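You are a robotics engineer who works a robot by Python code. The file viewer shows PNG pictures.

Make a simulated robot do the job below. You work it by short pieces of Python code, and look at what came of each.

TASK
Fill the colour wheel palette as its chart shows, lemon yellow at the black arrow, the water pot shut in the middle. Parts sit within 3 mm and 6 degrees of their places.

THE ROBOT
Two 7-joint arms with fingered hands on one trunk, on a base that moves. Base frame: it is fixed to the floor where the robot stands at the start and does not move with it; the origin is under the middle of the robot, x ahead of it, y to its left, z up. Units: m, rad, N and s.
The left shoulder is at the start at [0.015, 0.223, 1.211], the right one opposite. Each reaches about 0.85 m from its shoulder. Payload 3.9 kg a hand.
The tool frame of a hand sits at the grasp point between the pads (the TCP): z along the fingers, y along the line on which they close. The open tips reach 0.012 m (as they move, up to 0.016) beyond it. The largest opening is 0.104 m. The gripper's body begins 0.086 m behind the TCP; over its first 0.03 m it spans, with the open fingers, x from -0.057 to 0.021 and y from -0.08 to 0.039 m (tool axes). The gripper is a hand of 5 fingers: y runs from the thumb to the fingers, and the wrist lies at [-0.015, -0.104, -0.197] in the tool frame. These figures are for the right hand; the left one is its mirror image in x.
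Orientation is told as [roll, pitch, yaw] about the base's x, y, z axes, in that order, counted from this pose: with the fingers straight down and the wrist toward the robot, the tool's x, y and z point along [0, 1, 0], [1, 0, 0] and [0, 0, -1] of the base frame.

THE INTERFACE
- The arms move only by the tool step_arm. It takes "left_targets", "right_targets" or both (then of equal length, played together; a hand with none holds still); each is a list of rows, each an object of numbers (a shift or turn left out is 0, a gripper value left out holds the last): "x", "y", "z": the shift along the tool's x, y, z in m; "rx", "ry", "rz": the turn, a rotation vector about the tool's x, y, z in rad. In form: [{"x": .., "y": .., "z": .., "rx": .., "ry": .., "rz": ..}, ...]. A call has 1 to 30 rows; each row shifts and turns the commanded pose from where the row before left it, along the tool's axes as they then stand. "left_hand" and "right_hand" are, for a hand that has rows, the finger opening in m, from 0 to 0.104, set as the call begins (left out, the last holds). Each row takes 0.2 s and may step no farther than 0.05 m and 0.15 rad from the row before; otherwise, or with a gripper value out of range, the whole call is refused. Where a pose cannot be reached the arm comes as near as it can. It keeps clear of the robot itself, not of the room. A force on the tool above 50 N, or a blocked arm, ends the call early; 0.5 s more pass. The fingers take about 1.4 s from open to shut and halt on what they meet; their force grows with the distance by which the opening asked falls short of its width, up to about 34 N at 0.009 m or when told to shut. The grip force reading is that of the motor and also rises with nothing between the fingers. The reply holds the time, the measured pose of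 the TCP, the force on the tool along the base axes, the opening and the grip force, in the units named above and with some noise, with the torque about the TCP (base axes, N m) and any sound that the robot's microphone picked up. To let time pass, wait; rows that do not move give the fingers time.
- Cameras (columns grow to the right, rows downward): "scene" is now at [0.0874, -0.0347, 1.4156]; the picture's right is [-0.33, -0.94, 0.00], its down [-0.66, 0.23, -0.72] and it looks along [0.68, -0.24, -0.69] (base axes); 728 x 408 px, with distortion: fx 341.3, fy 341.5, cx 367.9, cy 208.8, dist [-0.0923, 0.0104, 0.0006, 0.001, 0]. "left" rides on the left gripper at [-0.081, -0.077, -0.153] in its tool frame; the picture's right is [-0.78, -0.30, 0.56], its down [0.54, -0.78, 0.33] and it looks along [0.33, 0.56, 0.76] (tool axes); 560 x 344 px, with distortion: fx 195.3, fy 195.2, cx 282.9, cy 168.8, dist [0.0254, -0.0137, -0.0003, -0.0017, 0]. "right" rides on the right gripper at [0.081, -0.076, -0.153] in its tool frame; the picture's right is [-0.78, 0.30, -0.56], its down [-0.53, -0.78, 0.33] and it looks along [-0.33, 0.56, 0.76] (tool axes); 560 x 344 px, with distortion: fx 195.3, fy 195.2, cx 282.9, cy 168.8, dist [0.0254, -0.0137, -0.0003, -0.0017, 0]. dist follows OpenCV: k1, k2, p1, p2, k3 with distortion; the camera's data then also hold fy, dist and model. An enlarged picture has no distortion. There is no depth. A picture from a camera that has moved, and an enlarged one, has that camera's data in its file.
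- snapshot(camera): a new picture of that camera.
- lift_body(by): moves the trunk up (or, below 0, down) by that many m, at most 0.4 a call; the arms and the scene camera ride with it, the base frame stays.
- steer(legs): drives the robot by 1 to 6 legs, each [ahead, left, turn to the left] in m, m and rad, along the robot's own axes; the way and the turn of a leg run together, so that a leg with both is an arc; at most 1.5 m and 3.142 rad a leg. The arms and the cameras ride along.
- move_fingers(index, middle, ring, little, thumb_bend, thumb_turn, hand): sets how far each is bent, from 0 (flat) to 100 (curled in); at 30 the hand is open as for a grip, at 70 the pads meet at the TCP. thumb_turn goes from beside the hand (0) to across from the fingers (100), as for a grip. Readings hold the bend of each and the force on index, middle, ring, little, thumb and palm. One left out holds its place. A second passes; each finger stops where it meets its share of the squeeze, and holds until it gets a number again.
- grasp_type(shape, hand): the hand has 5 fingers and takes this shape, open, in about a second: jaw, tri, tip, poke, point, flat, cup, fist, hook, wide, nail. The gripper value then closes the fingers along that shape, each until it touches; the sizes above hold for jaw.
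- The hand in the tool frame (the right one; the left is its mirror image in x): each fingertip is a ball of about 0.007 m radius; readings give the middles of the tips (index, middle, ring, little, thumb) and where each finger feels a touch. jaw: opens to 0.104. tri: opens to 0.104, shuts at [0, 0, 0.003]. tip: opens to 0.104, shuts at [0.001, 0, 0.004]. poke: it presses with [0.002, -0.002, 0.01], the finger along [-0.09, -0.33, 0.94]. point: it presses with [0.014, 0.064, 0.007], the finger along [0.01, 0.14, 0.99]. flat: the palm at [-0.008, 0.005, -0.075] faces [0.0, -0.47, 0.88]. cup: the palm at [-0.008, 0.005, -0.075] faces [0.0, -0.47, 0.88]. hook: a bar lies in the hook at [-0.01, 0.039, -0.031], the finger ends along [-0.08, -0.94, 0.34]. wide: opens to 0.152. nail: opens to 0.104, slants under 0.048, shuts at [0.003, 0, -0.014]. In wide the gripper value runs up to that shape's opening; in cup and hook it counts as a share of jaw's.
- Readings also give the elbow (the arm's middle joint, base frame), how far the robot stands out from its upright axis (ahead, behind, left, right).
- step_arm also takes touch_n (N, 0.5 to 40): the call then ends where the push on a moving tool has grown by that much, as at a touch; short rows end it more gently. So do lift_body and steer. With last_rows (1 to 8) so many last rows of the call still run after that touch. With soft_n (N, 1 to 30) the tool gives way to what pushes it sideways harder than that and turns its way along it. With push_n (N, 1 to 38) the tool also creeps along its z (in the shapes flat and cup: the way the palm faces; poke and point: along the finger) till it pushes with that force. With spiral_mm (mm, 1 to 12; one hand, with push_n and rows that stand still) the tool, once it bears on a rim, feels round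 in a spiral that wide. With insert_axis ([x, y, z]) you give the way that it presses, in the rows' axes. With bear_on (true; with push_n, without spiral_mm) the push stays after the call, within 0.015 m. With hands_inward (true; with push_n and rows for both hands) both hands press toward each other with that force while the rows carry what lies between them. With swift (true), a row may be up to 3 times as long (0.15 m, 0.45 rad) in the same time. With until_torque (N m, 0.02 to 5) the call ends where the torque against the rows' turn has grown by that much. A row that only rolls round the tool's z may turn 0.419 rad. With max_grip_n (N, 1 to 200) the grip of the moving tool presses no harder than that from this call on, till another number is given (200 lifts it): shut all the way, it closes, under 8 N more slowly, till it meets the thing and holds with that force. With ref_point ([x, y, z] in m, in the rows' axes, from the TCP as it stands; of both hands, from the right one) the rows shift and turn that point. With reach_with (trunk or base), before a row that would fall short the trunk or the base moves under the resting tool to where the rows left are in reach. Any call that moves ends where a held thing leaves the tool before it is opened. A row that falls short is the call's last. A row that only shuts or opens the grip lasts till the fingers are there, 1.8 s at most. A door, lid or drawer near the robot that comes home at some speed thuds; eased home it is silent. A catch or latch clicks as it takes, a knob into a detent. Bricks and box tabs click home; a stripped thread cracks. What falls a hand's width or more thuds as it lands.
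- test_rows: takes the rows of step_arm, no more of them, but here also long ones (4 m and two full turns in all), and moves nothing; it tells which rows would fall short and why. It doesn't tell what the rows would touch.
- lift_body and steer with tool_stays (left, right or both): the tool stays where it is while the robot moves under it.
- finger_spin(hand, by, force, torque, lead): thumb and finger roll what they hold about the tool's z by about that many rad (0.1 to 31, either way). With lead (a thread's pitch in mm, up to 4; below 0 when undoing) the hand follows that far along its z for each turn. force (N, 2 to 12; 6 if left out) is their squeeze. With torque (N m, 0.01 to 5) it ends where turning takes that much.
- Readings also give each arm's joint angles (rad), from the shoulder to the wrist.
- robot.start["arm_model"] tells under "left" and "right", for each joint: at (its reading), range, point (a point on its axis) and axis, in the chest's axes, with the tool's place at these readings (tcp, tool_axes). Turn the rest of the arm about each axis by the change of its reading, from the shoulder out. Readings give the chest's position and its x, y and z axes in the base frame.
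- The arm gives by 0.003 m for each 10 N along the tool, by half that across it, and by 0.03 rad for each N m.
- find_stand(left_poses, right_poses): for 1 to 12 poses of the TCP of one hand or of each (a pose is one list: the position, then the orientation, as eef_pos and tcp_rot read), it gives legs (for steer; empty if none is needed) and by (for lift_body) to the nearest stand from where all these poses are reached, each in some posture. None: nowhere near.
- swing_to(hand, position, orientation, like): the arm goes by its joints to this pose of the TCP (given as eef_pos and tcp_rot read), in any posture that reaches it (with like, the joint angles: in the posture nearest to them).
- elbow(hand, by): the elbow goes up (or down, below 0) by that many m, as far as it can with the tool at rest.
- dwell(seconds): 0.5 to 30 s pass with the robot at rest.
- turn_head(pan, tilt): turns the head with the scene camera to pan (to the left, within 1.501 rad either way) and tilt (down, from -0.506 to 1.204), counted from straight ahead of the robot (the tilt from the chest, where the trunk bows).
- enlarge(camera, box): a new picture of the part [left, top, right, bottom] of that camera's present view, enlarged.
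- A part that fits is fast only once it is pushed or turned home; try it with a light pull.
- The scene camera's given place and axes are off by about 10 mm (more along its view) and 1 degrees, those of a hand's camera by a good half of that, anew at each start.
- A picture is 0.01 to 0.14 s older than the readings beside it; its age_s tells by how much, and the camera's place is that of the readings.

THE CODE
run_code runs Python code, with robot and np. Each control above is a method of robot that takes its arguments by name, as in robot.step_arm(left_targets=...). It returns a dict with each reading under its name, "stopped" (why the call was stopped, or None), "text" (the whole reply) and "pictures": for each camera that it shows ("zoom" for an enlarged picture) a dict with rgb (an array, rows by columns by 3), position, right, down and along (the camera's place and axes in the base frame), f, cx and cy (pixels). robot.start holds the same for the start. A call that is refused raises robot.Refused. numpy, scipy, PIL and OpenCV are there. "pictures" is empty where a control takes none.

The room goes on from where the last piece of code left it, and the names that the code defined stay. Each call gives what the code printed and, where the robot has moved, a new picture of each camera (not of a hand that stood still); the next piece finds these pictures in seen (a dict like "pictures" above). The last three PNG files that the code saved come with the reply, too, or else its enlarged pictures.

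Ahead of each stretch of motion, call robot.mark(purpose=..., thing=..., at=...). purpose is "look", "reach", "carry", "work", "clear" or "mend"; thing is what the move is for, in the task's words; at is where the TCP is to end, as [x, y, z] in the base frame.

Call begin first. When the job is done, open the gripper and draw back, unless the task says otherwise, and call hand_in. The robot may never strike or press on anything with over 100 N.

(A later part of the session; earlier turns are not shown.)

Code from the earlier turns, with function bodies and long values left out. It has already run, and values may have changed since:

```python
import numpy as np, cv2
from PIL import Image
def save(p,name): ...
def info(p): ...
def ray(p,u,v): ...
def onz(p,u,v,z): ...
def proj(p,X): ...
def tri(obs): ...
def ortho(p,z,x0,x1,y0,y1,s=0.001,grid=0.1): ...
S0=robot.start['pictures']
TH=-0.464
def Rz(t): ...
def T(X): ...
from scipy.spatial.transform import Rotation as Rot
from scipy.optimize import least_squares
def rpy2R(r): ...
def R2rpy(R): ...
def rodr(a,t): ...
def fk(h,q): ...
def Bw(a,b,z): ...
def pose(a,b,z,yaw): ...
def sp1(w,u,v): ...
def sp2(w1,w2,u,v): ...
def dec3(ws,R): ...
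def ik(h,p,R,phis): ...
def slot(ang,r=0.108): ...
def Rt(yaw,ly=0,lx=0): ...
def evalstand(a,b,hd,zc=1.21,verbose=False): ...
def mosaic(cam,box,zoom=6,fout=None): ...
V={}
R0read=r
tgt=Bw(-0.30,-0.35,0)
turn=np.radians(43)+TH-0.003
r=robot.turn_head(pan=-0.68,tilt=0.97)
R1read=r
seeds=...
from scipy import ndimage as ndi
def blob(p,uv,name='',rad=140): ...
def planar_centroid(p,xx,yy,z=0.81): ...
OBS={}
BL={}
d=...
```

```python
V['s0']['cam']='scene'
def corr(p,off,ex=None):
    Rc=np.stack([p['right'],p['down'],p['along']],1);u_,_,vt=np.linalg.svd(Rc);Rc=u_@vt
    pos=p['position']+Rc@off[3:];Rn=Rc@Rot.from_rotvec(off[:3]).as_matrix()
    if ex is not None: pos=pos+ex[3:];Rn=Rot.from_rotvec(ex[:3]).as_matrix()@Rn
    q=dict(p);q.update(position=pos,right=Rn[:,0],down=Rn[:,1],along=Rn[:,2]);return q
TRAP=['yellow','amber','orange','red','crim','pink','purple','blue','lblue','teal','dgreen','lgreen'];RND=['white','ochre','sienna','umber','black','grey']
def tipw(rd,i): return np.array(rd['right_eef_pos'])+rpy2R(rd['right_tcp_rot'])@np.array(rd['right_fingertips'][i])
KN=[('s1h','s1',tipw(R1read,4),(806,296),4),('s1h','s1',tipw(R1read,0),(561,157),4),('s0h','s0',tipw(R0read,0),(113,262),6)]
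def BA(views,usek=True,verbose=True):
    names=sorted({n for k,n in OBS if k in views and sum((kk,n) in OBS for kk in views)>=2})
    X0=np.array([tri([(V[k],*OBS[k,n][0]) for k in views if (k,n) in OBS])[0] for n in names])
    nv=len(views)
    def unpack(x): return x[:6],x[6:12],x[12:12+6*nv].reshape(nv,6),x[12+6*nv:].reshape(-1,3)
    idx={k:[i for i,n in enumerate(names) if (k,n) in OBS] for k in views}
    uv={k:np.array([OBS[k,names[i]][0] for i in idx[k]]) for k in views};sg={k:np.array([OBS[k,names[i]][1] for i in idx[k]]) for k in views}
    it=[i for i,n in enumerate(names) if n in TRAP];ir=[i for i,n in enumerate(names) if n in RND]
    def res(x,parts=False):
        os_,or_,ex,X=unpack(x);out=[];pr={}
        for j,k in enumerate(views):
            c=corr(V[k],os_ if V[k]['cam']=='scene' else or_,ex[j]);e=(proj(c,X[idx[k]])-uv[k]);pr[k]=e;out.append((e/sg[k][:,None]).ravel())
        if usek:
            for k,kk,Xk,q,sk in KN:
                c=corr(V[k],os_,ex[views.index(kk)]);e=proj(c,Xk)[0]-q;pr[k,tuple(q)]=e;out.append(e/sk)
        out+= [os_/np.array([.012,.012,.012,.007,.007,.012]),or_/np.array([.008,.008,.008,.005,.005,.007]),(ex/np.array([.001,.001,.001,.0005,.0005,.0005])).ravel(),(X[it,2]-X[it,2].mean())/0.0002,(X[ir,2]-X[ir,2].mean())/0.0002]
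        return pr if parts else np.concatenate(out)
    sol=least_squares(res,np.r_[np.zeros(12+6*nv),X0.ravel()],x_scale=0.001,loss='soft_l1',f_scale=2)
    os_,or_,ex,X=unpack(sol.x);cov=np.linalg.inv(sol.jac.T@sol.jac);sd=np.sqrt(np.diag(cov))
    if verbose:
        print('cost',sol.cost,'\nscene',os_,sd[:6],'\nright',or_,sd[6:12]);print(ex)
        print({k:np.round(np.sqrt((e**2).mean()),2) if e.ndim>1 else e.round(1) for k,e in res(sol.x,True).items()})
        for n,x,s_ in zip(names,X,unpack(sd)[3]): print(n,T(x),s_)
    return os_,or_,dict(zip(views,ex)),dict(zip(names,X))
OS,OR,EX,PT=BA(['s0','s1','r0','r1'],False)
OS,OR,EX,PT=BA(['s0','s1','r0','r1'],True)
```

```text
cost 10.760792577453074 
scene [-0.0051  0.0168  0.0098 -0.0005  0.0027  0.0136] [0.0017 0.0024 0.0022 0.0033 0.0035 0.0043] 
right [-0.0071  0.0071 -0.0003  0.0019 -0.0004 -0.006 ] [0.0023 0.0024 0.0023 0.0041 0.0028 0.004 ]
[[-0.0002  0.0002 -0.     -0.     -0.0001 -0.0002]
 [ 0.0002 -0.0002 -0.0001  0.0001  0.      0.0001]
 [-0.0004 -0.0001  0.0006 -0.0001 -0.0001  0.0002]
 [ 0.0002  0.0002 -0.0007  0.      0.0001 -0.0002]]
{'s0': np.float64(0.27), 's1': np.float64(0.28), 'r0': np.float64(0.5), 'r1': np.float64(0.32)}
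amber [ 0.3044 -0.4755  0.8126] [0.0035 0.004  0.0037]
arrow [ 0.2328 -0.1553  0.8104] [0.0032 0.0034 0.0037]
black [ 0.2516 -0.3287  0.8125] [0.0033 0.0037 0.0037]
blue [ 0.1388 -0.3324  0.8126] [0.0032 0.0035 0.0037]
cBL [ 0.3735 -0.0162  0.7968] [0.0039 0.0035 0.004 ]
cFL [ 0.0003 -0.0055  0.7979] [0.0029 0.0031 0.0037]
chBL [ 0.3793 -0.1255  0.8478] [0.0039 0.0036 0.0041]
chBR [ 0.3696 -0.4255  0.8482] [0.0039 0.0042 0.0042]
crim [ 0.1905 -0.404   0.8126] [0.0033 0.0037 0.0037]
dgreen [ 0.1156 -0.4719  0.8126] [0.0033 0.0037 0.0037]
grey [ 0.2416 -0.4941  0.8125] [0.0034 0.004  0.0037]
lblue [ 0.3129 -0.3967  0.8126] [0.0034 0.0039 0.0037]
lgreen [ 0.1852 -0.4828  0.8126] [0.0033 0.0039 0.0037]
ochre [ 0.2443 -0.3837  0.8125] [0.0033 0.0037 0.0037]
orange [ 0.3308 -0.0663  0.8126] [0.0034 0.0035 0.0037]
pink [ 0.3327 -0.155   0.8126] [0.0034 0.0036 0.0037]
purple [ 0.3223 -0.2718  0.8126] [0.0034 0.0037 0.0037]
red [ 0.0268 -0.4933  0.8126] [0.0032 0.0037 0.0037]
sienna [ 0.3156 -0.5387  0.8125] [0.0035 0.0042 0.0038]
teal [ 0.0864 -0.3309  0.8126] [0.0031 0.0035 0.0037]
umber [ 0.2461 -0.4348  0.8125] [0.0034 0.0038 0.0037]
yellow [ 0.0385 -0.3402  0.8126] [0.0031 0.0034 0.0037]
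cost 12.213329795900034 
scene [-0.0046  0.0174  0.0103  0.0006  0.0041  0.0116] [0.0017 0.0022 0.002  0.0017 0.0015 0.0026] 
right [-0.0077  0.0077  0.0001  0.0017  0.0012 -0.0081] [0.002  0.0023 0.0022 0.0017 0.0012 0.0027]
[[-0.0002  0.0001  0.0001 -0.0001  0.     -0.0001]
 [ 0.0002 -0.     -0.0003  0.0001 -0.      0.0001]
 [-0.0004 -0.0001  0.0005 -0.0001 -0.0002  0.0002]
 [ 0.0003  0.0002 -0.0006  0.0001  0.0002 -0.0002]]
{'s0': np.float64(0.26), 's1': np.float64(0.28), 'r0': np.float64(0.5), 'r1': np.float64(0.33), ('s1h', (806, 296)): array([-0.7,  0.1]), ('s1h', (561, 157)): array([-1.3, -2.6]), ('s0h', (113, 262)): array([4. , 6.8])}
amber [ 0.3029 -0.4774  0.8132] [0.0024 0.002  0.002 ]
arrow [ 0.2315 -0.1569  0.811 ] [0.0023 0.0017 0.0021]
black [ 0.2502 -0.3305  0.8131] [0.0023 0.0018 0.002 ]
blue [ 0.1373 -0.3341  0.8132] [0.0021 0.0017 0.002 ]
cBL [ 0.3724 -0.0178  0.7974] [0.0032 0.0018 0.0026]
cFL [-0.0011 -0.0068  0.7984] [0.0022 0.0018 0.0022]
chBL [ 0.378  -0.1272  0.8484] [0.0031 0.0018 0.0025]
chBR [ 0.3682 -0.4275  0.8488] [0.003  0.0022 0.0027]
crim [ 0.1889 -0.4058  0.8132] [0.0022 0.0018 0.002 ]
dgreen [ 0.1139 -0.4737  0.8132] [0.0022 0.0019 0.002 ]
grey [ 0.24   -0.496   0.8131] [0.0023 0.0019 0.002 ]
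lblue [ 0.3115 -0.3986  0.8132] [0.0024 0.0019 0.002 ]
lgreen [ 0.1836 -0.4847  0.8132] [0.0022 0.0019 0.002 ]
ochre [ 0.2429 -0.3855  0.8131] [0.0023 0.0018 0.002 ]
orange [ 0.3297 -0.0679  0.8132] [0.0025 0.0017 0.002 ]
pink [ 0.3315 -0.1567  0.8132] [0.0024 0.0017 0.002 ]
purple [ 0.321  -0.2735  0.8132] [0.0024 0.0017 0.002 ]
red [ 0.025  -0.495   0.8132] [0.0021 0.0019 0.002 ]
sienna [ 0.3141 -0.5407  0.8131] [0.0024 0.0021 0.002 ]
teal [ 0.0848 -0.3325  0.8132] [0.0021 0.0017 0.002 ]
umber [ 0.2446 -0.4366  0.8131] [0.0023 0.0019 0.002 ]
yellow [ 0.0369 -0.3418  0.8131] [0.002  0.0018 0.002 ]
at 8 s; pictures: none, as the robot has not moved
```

```python
def CV(k):
    base=k[:2] if k[:2] in EX and k not in EX else k
    return corr(V[k],OS if V[k]['cam']=='scene' else OR,EX.get(base))
d=PT['cBL']-PT['cFL'];d2=PT['chBL']-PT['chBR'];print(np.arctan2(d[1],d[0]),np.arctan2(d2[1],d2[0])-np.pi/2)
TH=-0.495;O=np.array([PT['cFL'][0],PT['cFL'][1],0])
for n in PT: print(n,T(PT[n]))
A=[];bb=[]
for k,qs in dict(s1=[(322,3),(390,168)],r1=[(931,13),(890,118)],s0=[(264,3),(280,160)],r0=[(492,3),(470,60)]).items():
    c=CV(k)
    for q in qs:
        dd=ray(c,*q);nn=np.array([-dd[1],dd[0]]);nn/=np.linalg.norm(nn);A.append(nn);bb.append(nn@c['position'][:2])
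xy=np.linalg.lstsq(np.array(A),np.array(bb),rcond=None)[0];print('wall corner',T([*xy,0]),np.array(A)@xy-bb)
print('ledge',T(tri([(CV('r1'),1122,967),(CV('s0'),1424,8)])[0]))
def orthoT(p,z,a0,a1,b0,b1,s=0.00025):
    aa=a1-s*np.arange(int(round((a1-a0)/s)));bs=b1-s*np.arange(int(round((b1-b0)/s)))
    A_,B_=np.meshgrid(aa,bs,indexing='ij');P=np.stack([A_.ravel(),B_.ravel(),np.full(A_.size,z)],1)@Rz(TH).T+O
    uv=proj(p,P).astype(np.float32);uv[((P-p['position'])@p['along'])<0.01]=-5
    return cv2.remap(p['rgb'],uv[:,0].reshape(A_.shape),uv[:,1].reshape(A_.shape),cv2.INTER_CUBIC)
for k in ('s1','r1'):
    im=orthoT(CV(k),0.816,0.0,0.32,-0.31,0.01);Image.fromarray(np.clip(im*1.5,0,255).astype(np.uint8)).save('pal_'+k+'.png')
```

```text
-0.49333233065698634 -0.4967385179264603
amber [ 0.3185 -0.4609  0.8132]
arrow [ 0.2371 -0.1428  0.811 ]
black [ 0.2612 -0.3157  0.8131]
blue [ 0.1484 -0.3228  0.8132]
cBL [0.3736 0.0006 0.7974]
cFL [0.     0.     0.7984]
chBL [ 0.3827 -0.1085  0.8484]
chBR [ 0.3822 -0.409   0.8488]
crim [ 0.2023 -0.3929  0.8132]
dgreen [ 0.1295 -0.4631  0.8132]
grey [ 0.2562 -0.4814  0.8131]
lblue [ 0.3246 -0.3819  0.8132]
lgreen [ 0.1995 -0.4719  0.8132]
ochre [ 0.2556 -0.371   0.8131]
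orange [ 0.3325 -0.0508  0.8132]
pink [ 0.3371 -0.1395  0.8132]
purple [ 0.3302 -0.2566  0.8132]
red [ 0.0412 -0.4871  0.8132]
sienna [ 0.3316 -0.5239  0.8131]
teal [ 0.0959 -0.3229  0.8132]
umber [ 0.2589 -0.422   0.8131]
yellow [ 0.0483 -0.3336  0.8131]
wall corner [0.3855 0.0248 0.    ] [-0.0011 -0.0023 -0.0022  0.0005  0.0018 -0.0025  0.0007  0.005 ]
ledge [ 0.2597 -0.5304  0.9695]
at 8 s; pictures: pal_s1.png, pal_r1.png
```

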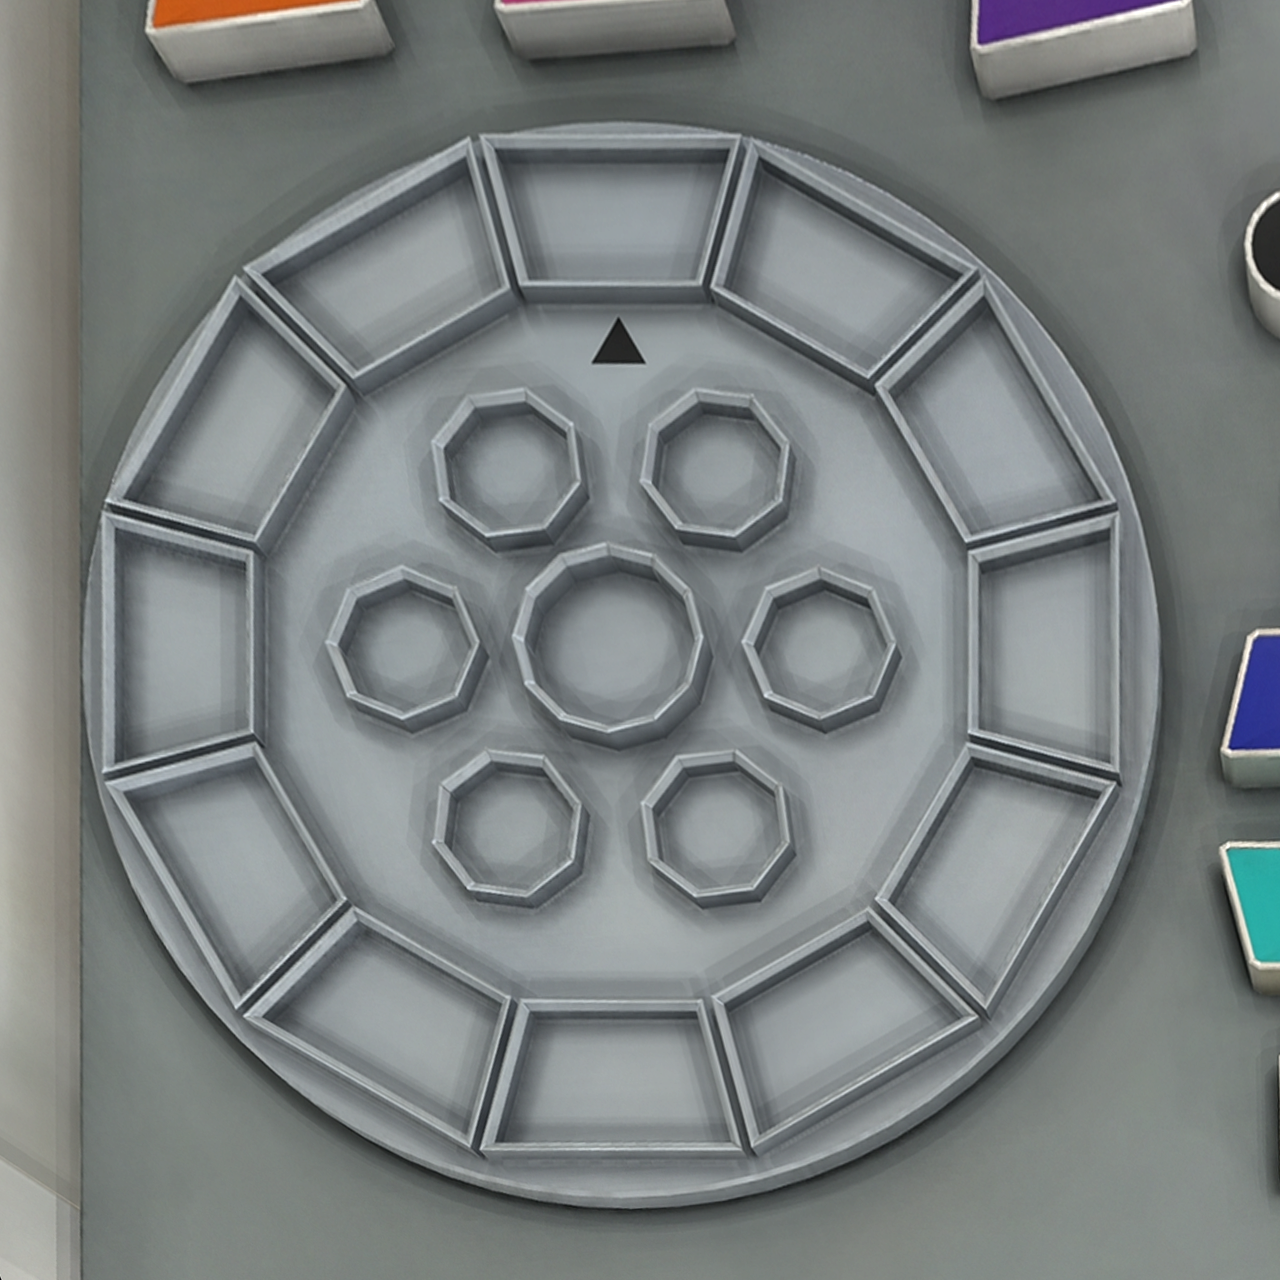

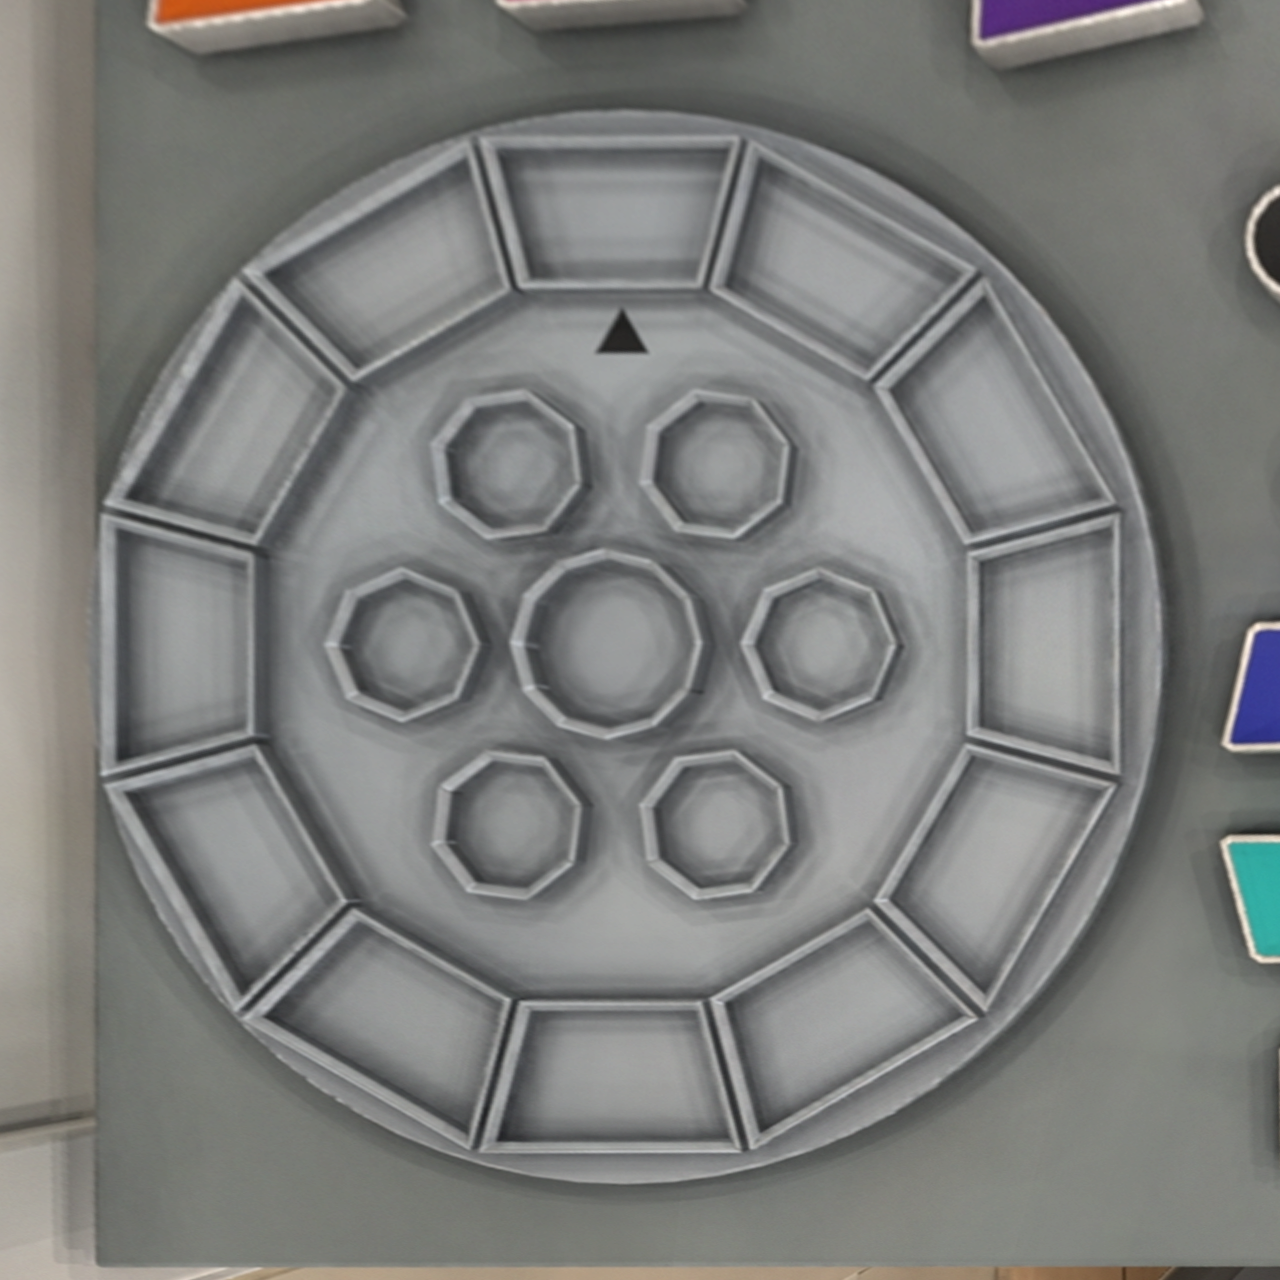

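```python
for k in ('s1','r1'):
    im=orthoT(CV(k),0.8132,0.0,0.37,-0.56,-0.21);Image.fromarray(np.clip(im*1.2,0,255).astype(np.uint8)).save('pans_'+k+'.png')
```

```text
at 8 s; pictures: pans_s1.png, pans_r1.png
```

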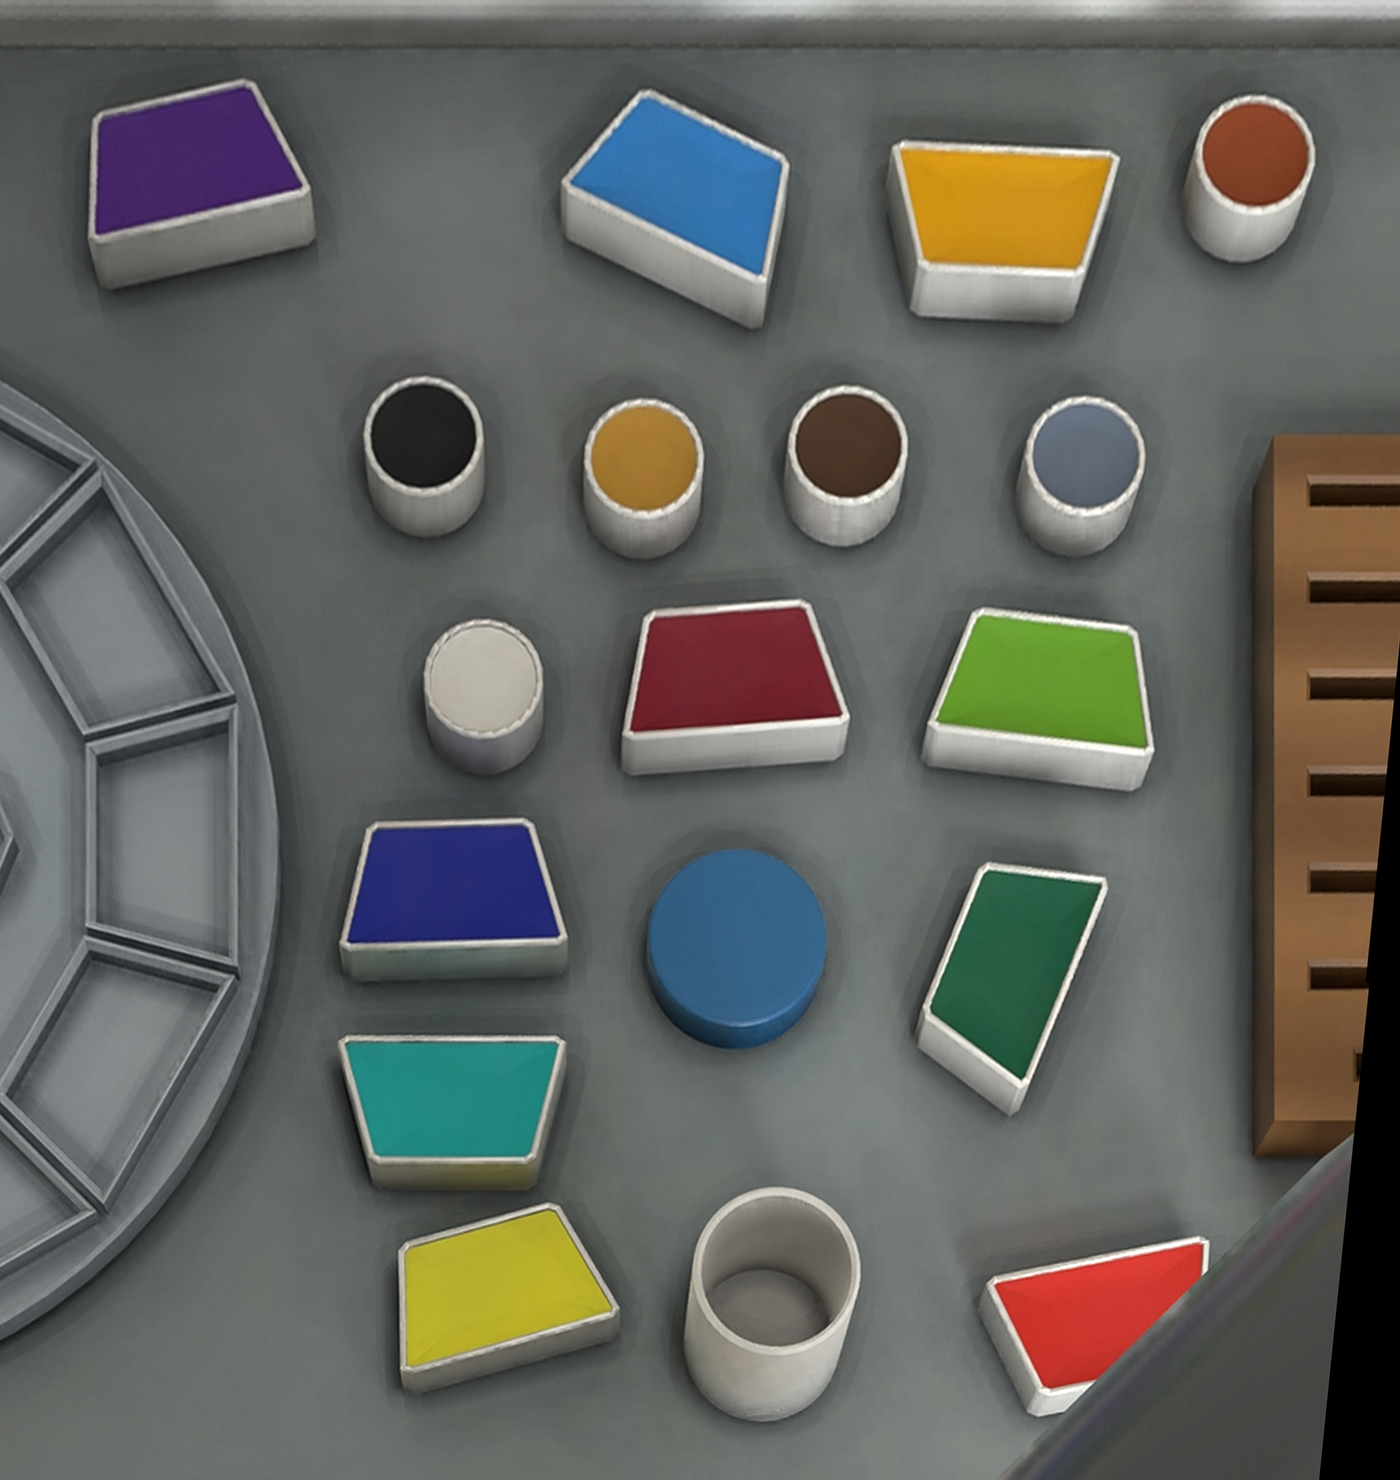

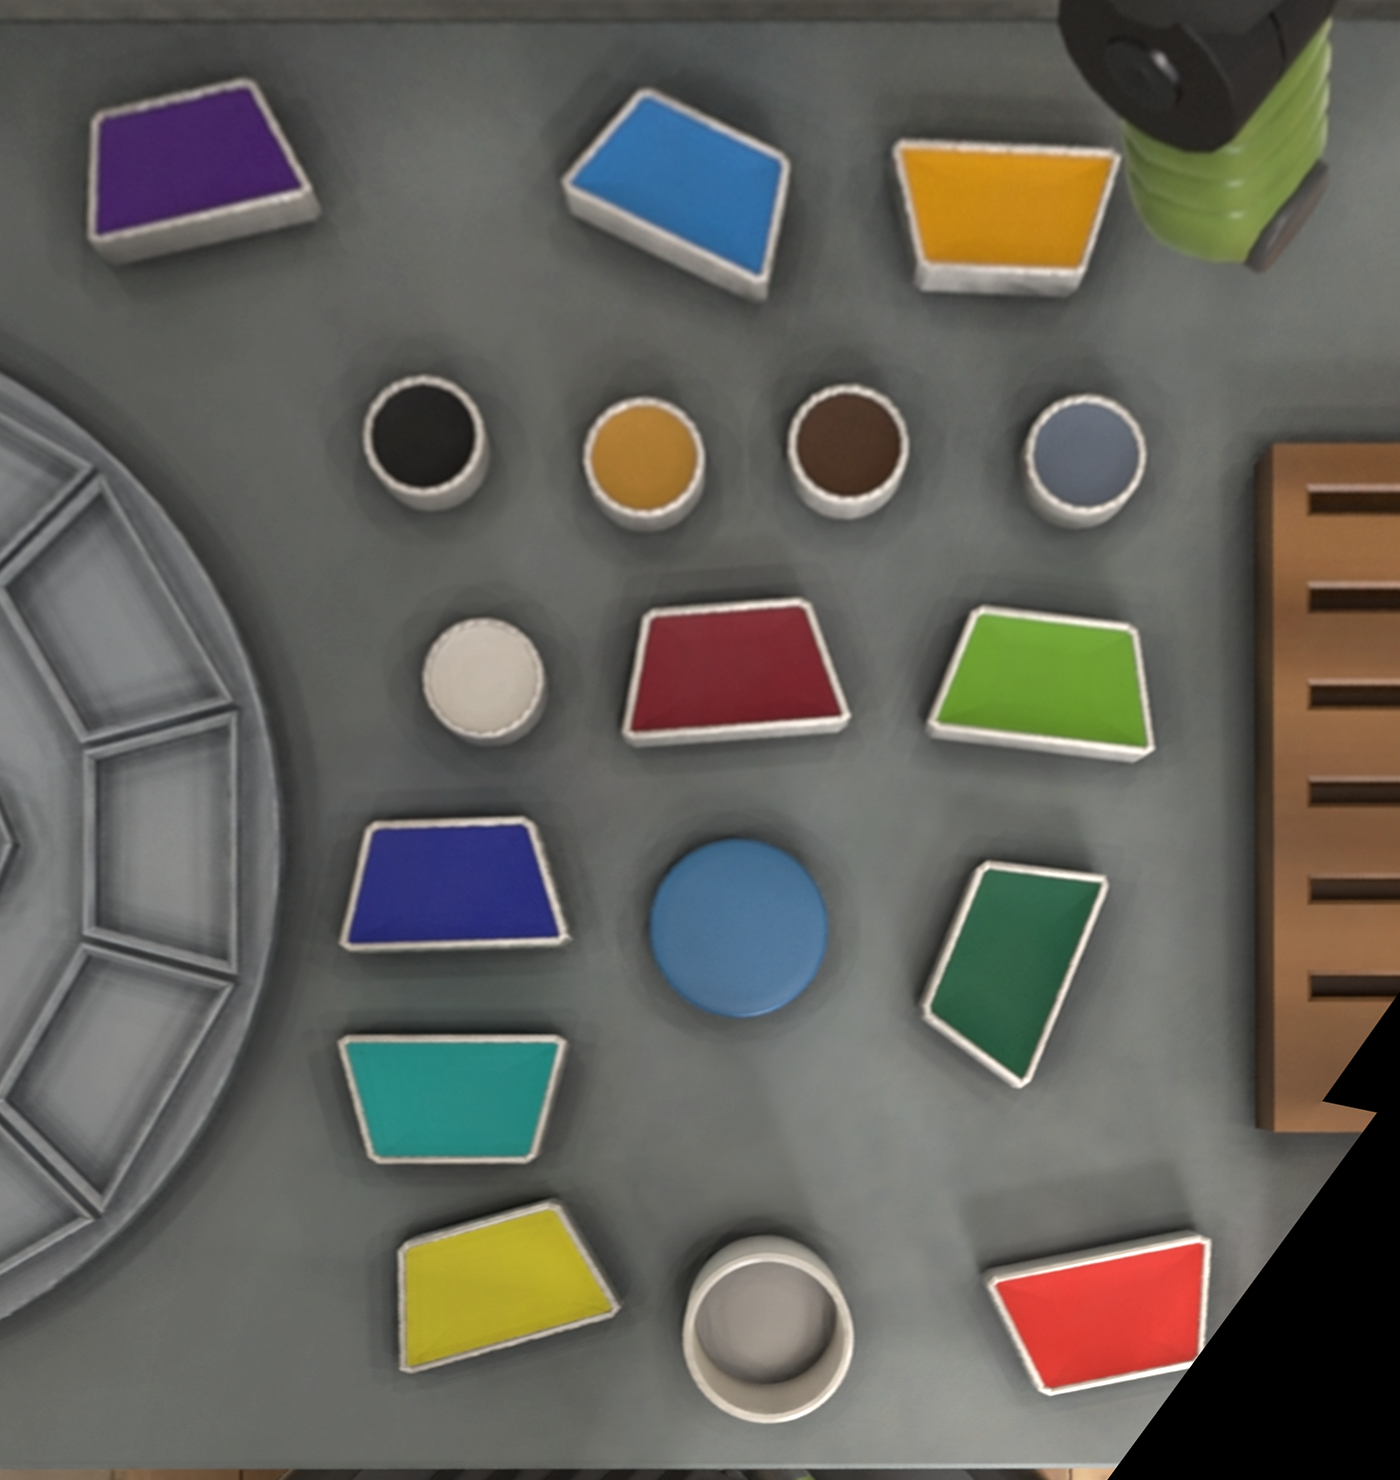

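```python
def Tn(P): return (np.atleast_2d(P)-O)@Rz(TH)
ZP=0.8132
def trap_pose(c,xx,yy,z=ZP):
    _,area,P,w=planar_centroid(c,xx,yy,z);Q=Tn(P)[:,:2];m=(Q*w[:,None]).sum(0)/w.sum();D=Q-m
    C=(D*w[:,None]).T@D/w.sum();ev,U=np.linalg.eigh(C);n=U[:,0];t=U[:,1]
    if ((D@n)*(D@t)**2*w).sum()<0: n=-n
    lo,hi=np.percentile(D@n,[1,99])
    return np.r_[m+n*0.0009*-1,np.degrees(np.arctan2(n[1],n[0]))],area,(lo,hi)
PAN={}
for n in TRAP:
    rs=[trap_pose(CV(k),*BL[k,n]) for k in ('s1','r1','s0','r0') if (k,n) in BL]
    print(n,[x[0] for x in rs],np.round(rs[0][2],4))
    a=np.array([x[0] for x in rs[:2]]);ang=np.degrees(np.angle(np.exp(1j*np.radians(a[:,2])).sum()))
    PAN[n]=np.r_[a[:,:2].mean(0),ang]
for n in RND:
    PAN[n]=np.r_[T(PT[n])[:2],0] if n in PT else np.array([0.37-679*0.00025,-0.21-484*0.00025,0])
print(PAN)
def fitcirc(obs,x0):
    def res(x): return np.concatenate([[np.linalg.norm(T(onz(CV(k),*q,x[2]))[:2]-x[:2])-x[3] for q in qs] for k,qs in obs.items()])
    so=least_squares(res,x0);return so.x,np.abs(so.fun).max()
def o2p(k,px): return [tuple(proj(CV(k),Bw(0.37-v*0.00025,-0.21-u*0.00025,ZP))[0]) for u,v in px]
print('pot',fitcirc(dict(s1=o2p('s1',[(777,1187),(777,1354),(693,1271),(861,1271)]),r1=o2p('r1',[(683,1337),(854,1337),(768,1423),(768,1252)])),[0.04,-0.4,0.84,0.02]))
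print('lid',fitcirc(dict(s1=o2p('s1',[(738,849),(649,938),(827,938),(738,1026)]),r1=o2p('r1',[(739,838),(650,927),(828,927),(739,1016)])),[0.13,-0.4,0.81,0.02]))
V['s1l']=mosaic('scene',[440,0,680,200],zoom=3);save(V['s1l'],'s1l.png')
V['r1l']=mosaic('right',[220,230,420,344],zoom=4);save(V['r1l'],'r1l.png')
```

```text
yellow [array([   0.049 ,   -0.3334, -164.4741]), array([   0.0493,   -0.3334, -164.7432]), array([   0.0491,   -0.3335, -163.6855]), array([   0.0492,   -0.3334, -164.3627])] [-0.0146  0.0132]
amber [array([ 0.3175, -0.4608, -2.608 ]), array([ 0.3176, -0.461 , -2.4941]), array([ 0.3174, -0.4609, -2.6802])] [-0.0143  0.0129]
orange [array([   0.3334,   -0.0507, -172.1308]), array([   0.3332,   -0.0506, -172.108 ]), array([   0.3333,   -0.0507, -170.5338]), array([   0.3335,   -0.0506, -172.0042])] [-0.0147  0.0132]
red [array([ 0.0403, -0.4873, 11.6262]), array([ 0.0402, -0.4873, 10.839 ])] [-0.0144  0.0128]
crim [array([   0.2031,   -0.3929, -175.8553]), array([   0.2032,   -0.3927, -175.3054]), array([   0.2031,   -0.3928, -175.3844]), array([   0.2032,   -0.3926, -175.0036])] [-0.0145  0.013 ]
pink [array([   0.3379,   -0.1395, -176.0593]), array([   0.3381,   -0.1393, -174.5439]), array([   0.338 ,   -0.1395, -175.6918]), array([   0.3382,   -0.1394, -176.3877])] [-0.0146  0.0132]
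purple [array([   0.3311,   -0.2564, -167.2012]), array([   0.331 ,   -0.2563, -167.0862]), array([   0.3309,   -0.2565, -166.58  ]), array([   0.3309,   -0.2566, -166.7296])] [-0.0147  0.0133]
blue [array([   0.1494,   -0.3228, -178.2277]), array([   0.1493,   -0.3227, -178.0597]), array([   0.1493,   -0.3229, -178.1397]), array([   0.1493,   -0.3228, -178.1017])] [-0.0148  0.0133]
lblue [array([  0.3254,  -0.3823, 153.9869]), array([  0.3254,  -0.3823, 153.9505]), array([  0.3253,  -0.3824, 153.9136]), array([  0.3252,  -0.3825, 154.2011])] [-0.0145  0.0131]
teal [array([ 0.095 , -0.323 , -0.0289]), array([ 0.0951, -0.3228, -0.3142]), array([ 0.095, -0.323,  0.066]), array([ 0.0949, -0.3228, -0.4543])] [-0.0147  0.0132]
dgreen [array([   0.1297,   -0.4622, -112.0466]), array([   0.1298,   -0.4623, -111.9858]), array([   0.1298,   -0.4622, -111.9339]), array([   0.1297,   -0.4622, -111.9028])] [-0.0147  0.0132]
lgreen [array([  0.2002,  -0.472 , 173.1225]), array([  0.2004,  -0.472 , 173.3637]), array([  0.2003,  -0.472 , 173.1714])] [-0.0144  0.013 ]
{'yellow': array([   0.0492,   -0.3334, -164.6086]), 'amber': array([ 0.3176, -0.4609, -2.5511]), 'orange': array([   0.3333,   -0.0507, -172.1194]), 'red': array([ 0.0403, -0.4873, 11.2326]), 'crim': array([   0.2032,   -0.3928, -175.5803]), 'pink': array([   0.338 ,   -0.1394, -175.3016]), 'purple': array([   0.331 ,   -0.2564, -167.1437]), 'blue': array([   0.1493,   -0.3228, -178.1437]), 'lblue': array([  0.3254,  -0.3823, 153.9687]), 'teal': array([ 0.095 , -0.3229, -0.1716]), 'dgreen': array([   0.1298,   -0.4623, -112.0162]), 'lgreen': array([  0.2003,  -0.472 , 173.2431]), 'white': array([ 0.2002, -0.331 ,  0.    ]), 'ochre': array([ 0.2556, -0.371 ,  0.    ]), 'sienna': array([ 0.3316, -0.5239,  0.    ]), 'umber':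 array([ 0.2589, -0.422 ,  0.    ]), 'black': array([ 0.2612, -0.3157,  0.    ]), 'grey': array([ 0.2562, -0.4814,  0.    ])}
pot (array([ 0.04  , -0.4017,  0.8406,  0.02  ]), np.float64(0.00016717944996124529))
lid (array([ 0.1385, -0.3948,  0.8084,  0.0224]), np.float64(0.00012321716314918005))
at 8 s; pictures: s1l.png, r1l.png
```

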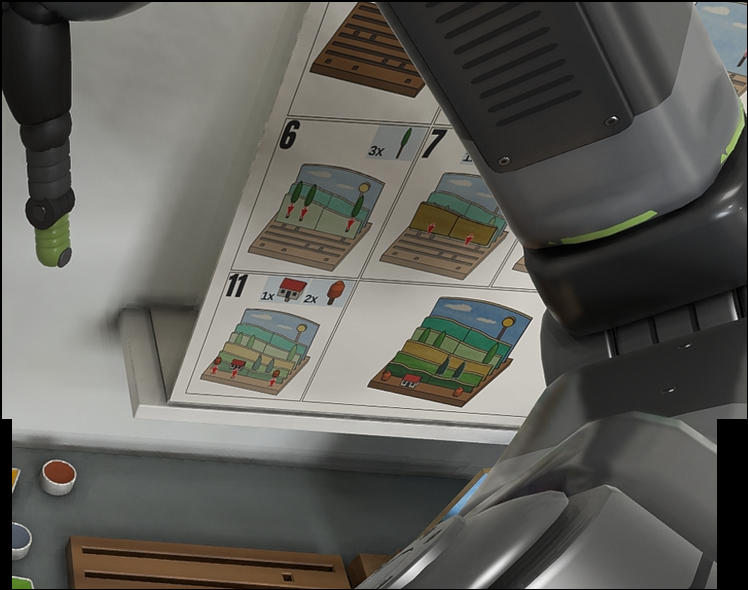

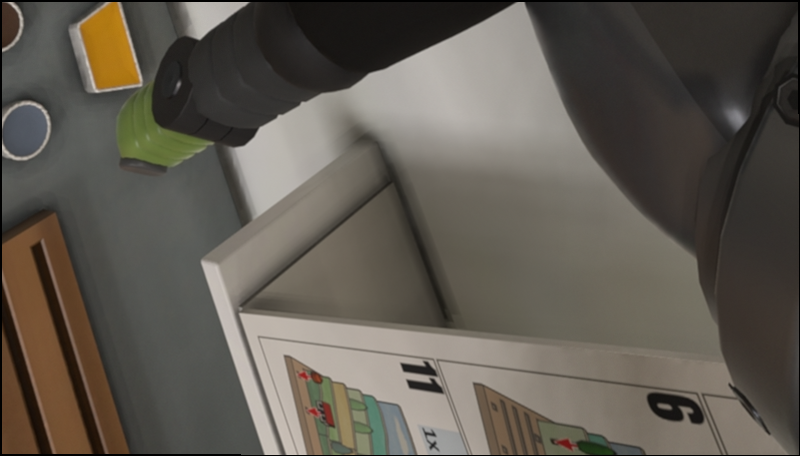

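```python
for n,(a,b) in dict(frontTop=((139,404),(217,264)),frontBot=((133,417),(201,261)),backTop=((121,308),(372,135)),cardBL=((168,401),(240,309))).items():
    X,e=tri([(CV('s1l'),*a),(CV('r1l'),*b)]);print(n,T(X),e)
c=corr(S0['scene'],OS)
for q in [(533,0),(690,18),(503,130)]:
    print([T(c['position']+ray(c,*q)*t) for t in (0.9,1.0,1.1)])
for n,(a,b) in dict(boardBL=((1743,408),(974,921))).items():
    X,e=tri([(CV('s1'),*a),(CV('r1'),*b)]);print(n,T(X),e)
print(T(R1read['right_eef_pos']),T(R1read['right_elbow']))
```

```text
frontTop [ 0.2762 -0.5449  0.9471] [0.0001 0.0001]
frontBot [ 0.2747 -0.5443  0.9359] [0.0004 0.0004]
backTop [ 0.3831 -0.5422  0.9462] [0.0012 0.0012]
cardBL [ 0.2784 -0.5648  0.9497] [0.0001 0.0001]
[array([ 0.3269, -0.5629,  1.247 ]), array([ 0.4216, -0.59  ,  1.2295]), array([ 0.5163, -0.6171,  1.212 ])]
[array([ 0.2052, -0.8283,  1.272 ]), array([ 0.2864, -0.8849,  1.2573]), array([ 0.3675, -0.9414,  1.2425])]
[array([ 0.2318, -0.5512,  0.9764]), array([ 0.3159, -0.577 ,  0.9288]), array([ 0.4   , -0.6028,  0.8812])]
boardBL [ 0.2567 -0.5274  0.818 ] [0.0005 0.0005]
[ 0.2263 -0.3942  1.1276] [ 0.1209 -0.7099  1.1357]
at 8 s; pictures: none, as the robot has not moved
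```

```python
def S2P(s_): return Bw(*s_[:3]),Rz(TH)@Rt(*s_[3:6])
def P2S(p,R,yaw_near):
    M=Rz(-TH)@R
    def res(x): return Rot.from_matrix(Rt(*x).T@M).as_rotvec()
    y0=np.degrees(np.arctan2(M[1,1],M[0,1]));y0=yaw_near+(y0-yaw_near+180)%360-180
    return np.r_[T(p),least_squares(res,[y0,0,0]).x]
def meas(rd): return np.array(rd['right_eef_pos']),rpy2R(rd['right_tcp_rot'])
def dense(wps,blend=0.4):
    W=[np.array(w,float) for w in wps];pts=[W[0]]
    sc=np.array([1,1,1,0.003,0.003,0.003])
    for i in range(1,len(W)-1):
        l0=np.linalg.norm((W[i]-W[i-1])*sc);l1=np.linalg.norm((W[i+1]-W[i])*sc);rr=min(l0*blend,l1*blend,0.06)
        A=W[i]+(W[i-1]-W[i])*rr/max(l0,1e-9);B=W[i]+(W[i+1]-W[i])*rr/max(l1,1e-9)
        for t in np.linspace(0,1,30)[1:]: pts.append(pts[-1]*0+ (prev if False else 0)) if False else None
        P0=pts[-1]
        pts+= [P0+(A-P0)*t for t in np.linspace(0,1,25)[1:]]
        pts+= [(1-t)**2*A+2*t*(1-t)*W[i]+t*t*B for t in np.linspace(0,1,15)[1:]]
    P0=pts[-1];pts+=[P0+(W[-1]-P0)*t for t in np.linspace(0,1,25)[1:]]
    return np.array(pts)
def sample(wps,v=0.042,w=0.135,ease=(1,1),blend=0.4):
    D=dense(wps,blend);dp=np.linalg.norm(np.diff(D[:,:3],axis=0),axis=1)
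    Rs=Rot.from_matrix([Rt(*x[3:]) for x in D]);dr=(Rs[:-1].inv()*Rs[1:]).magnitude()
    u=np.r_[0,np.cumsum(np.maximum(dp/v,dr/w)+1e-9)];L=u[-1]
    for n in range(1,200):
        sp=np.ones(n)
        for j,f in enumerate((0.3,0.65)):
            if ease[0] and j<n: sp[j]=min(sp[j],f)
            if ease[1] and j<n: sp[n-1-j]=min(sp[n-1-j],f)
        if sp.sum()>=L: break
    uu=np.cumsum(sp)/sp.sum()*L
    return np.stack([np.interp(uu,u,D[:,i]) for i in range(6)],1)
def torows(start,states):
    p,R=start;rows=[]
    for s_ in states:
        p2,R2=S2P(s_);d=R.T@(p2-p);rv=Rot.from_matrix(R.T@R2).as_rotvec()
        rows.append(dict(zip(('x','y','z','rx','ry','rz'),[float(round(x,6)) for x in np.r_[d,rv]])));p,R=p2,R2
    return rows
def brief(rd):
    print('t',rd['time_s'],'stop',rd['stopped'],'S',P2S(*meas(rd),CUR[3]),'F',rd['right_ft_force'],'w',rd['right_grip_width'],'gf',rd['right_gripper_force'],'ff',rd['right_finger forces'],'\n  q',rd['right_joint angles'],'elb',T(rd['right_elbow']),'tips',rd['right_fingertips'][0],rd['right_fingertips'][4])
    ex=[l for l in rd['text'].split('\n') if not l.startswith(('left_','right_','time_s','trunk','robot x','stands','chest','head'))]
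    if ex: print('  ',ex)
CUR=P2S(*meas(R1read),43);print(CUR)
hover=np.array([*PAN['crim'][:2],0.875,PAN['crim'][2]+180,0,0])
st=sample([CUR,hover]);rows=torows(meas(R1read),st);print(len(rows))
print(robot.test_rows(right_targets=rows)['text'])
robot.mark(purpose='reach',thing='crimson pan',at=[float(x) for x in Bw(*PAN['crim'][:2],0.816)])
r=robot.grasp_type(shape='tip',hand='right');print(r['right_fingertips'],r['right_bend'])
r=robot.step_arm(right_targets=rows,right_hand=0.044);CUR=hover;brief(r);print(r['right_fingertips'],r['right_bend'])
```

```text
[ 0.2263 -0.3942  1.1276 44.6336  0.1146 -0.1146]
9
every row is in reach
right fingertips at the last pose, as now bent (base frame): [[0.753, -0.465, 0.872], [0.747, -0.481, 0.872], [0.74, -0.496, 0.876], [0.733, -0.509, 0.895], [0.644, -0.423, 0.874]]
[[0.001, 0.0578, 0.0031], [-0.0092, -0.0026, -0.0426], [-0.0252, -0.008, -0.0499], [-0.0368, -0.0094, -0.0558], [-0.0002, -0.059, 0.0025]] [31.0, 90.0, 92.0, 92.0, 30.0, 97.0]
t 11.4 stop None S [ 0.2025 -0.3915  0.8756  4.5262  0.0573  0.1719] F [0.4, -0.6, 0.2] w 0.0428 gf 0.2 ff [0.0, 0.0, 0.0, 0.0, 0.0, 0.1] 
  q [-0.204, 0.841, -0.01, 2.365, 0.248, -1.662, 1.171] elb [ 0.029  -0.6939  0.9936] tips [0.0003, 0.0293, 0.0043] [0.0, -0.0296, 0.0026]
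   ["right joints allow a turn about the tool's z of: [0.349, -4.538]"]
[[0.0003, 0.0293, 0.0043], [-0.0092, -0.0033, -0.0471], [-0.0253, -0.0065, -0.056], [-0.0356, -0.0081, -0.0616], [0.0, -0.0296, 0.0026]] [53.0, 93.0, 95.0, 96.0, 55.0, 100.0]
at 11 s; pictures: scene, right
```

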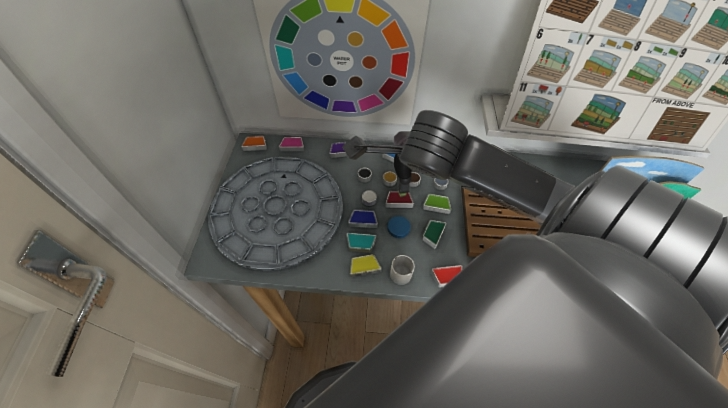

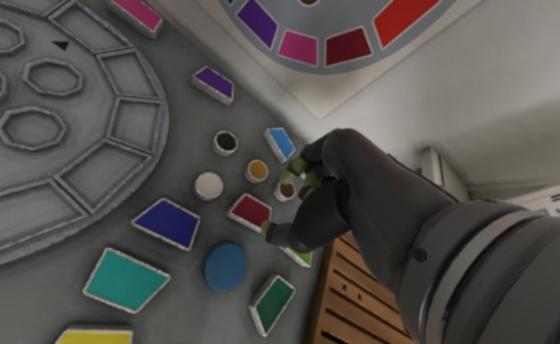

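```python
R2read=r
V['r2']=mosaic('right',[0,0,340,344],zoom=3)
V['r2h']=mosaic('right',[215,115,375,270],zoom=6)
V['s2h']=mosaic('scene',[335,100,480,235],zoom=6)
for k in ('r2','r2h','s2h'): save(V[k],k+'.png')
for n in PT:
    q=proj(CV('r2'),PT[n])[0]
    if 0<q[0]<V['r2']['rgb'].shape[1] and 0<q[1]<V['r2']['rgb'].shape[0]: print(n,q)
print('tips r2h',proj(CV('r2h'),[tipw(r,0),tipw(r,4)]),'s2h',proj(CV('s2h'),[tipw(r,0),tipw(r,4)]))
```

```text
amber [991.8155 542.6573]
arrow [231.925  156.6575]
black [722.7574 445.8207]
blue [558.8132 688.0728]
chBR [1000.4847  381.4247]
crim [804.1906 657.7876]
dgreen [866.2614 922.4828]
grey [988.1179 657.5634]
lblue [890.5298 446.5216]
lgreen [940.5183 755.2788]
ochre [817.9257 531.0631]
pink [464.3363  56.9317]
purple [694.6657 269.3446]
teal [426.7038 860.9752]
umber [903.7675 588.2616]
tips r2h [[421.615  381.2039]
 [319.4694 690.2259]] s2h [[393.5488 416.1233]
 [404.5648 555.7239]]
at 11 s; pictures: r2.png, r2h.png, s2h.png
```

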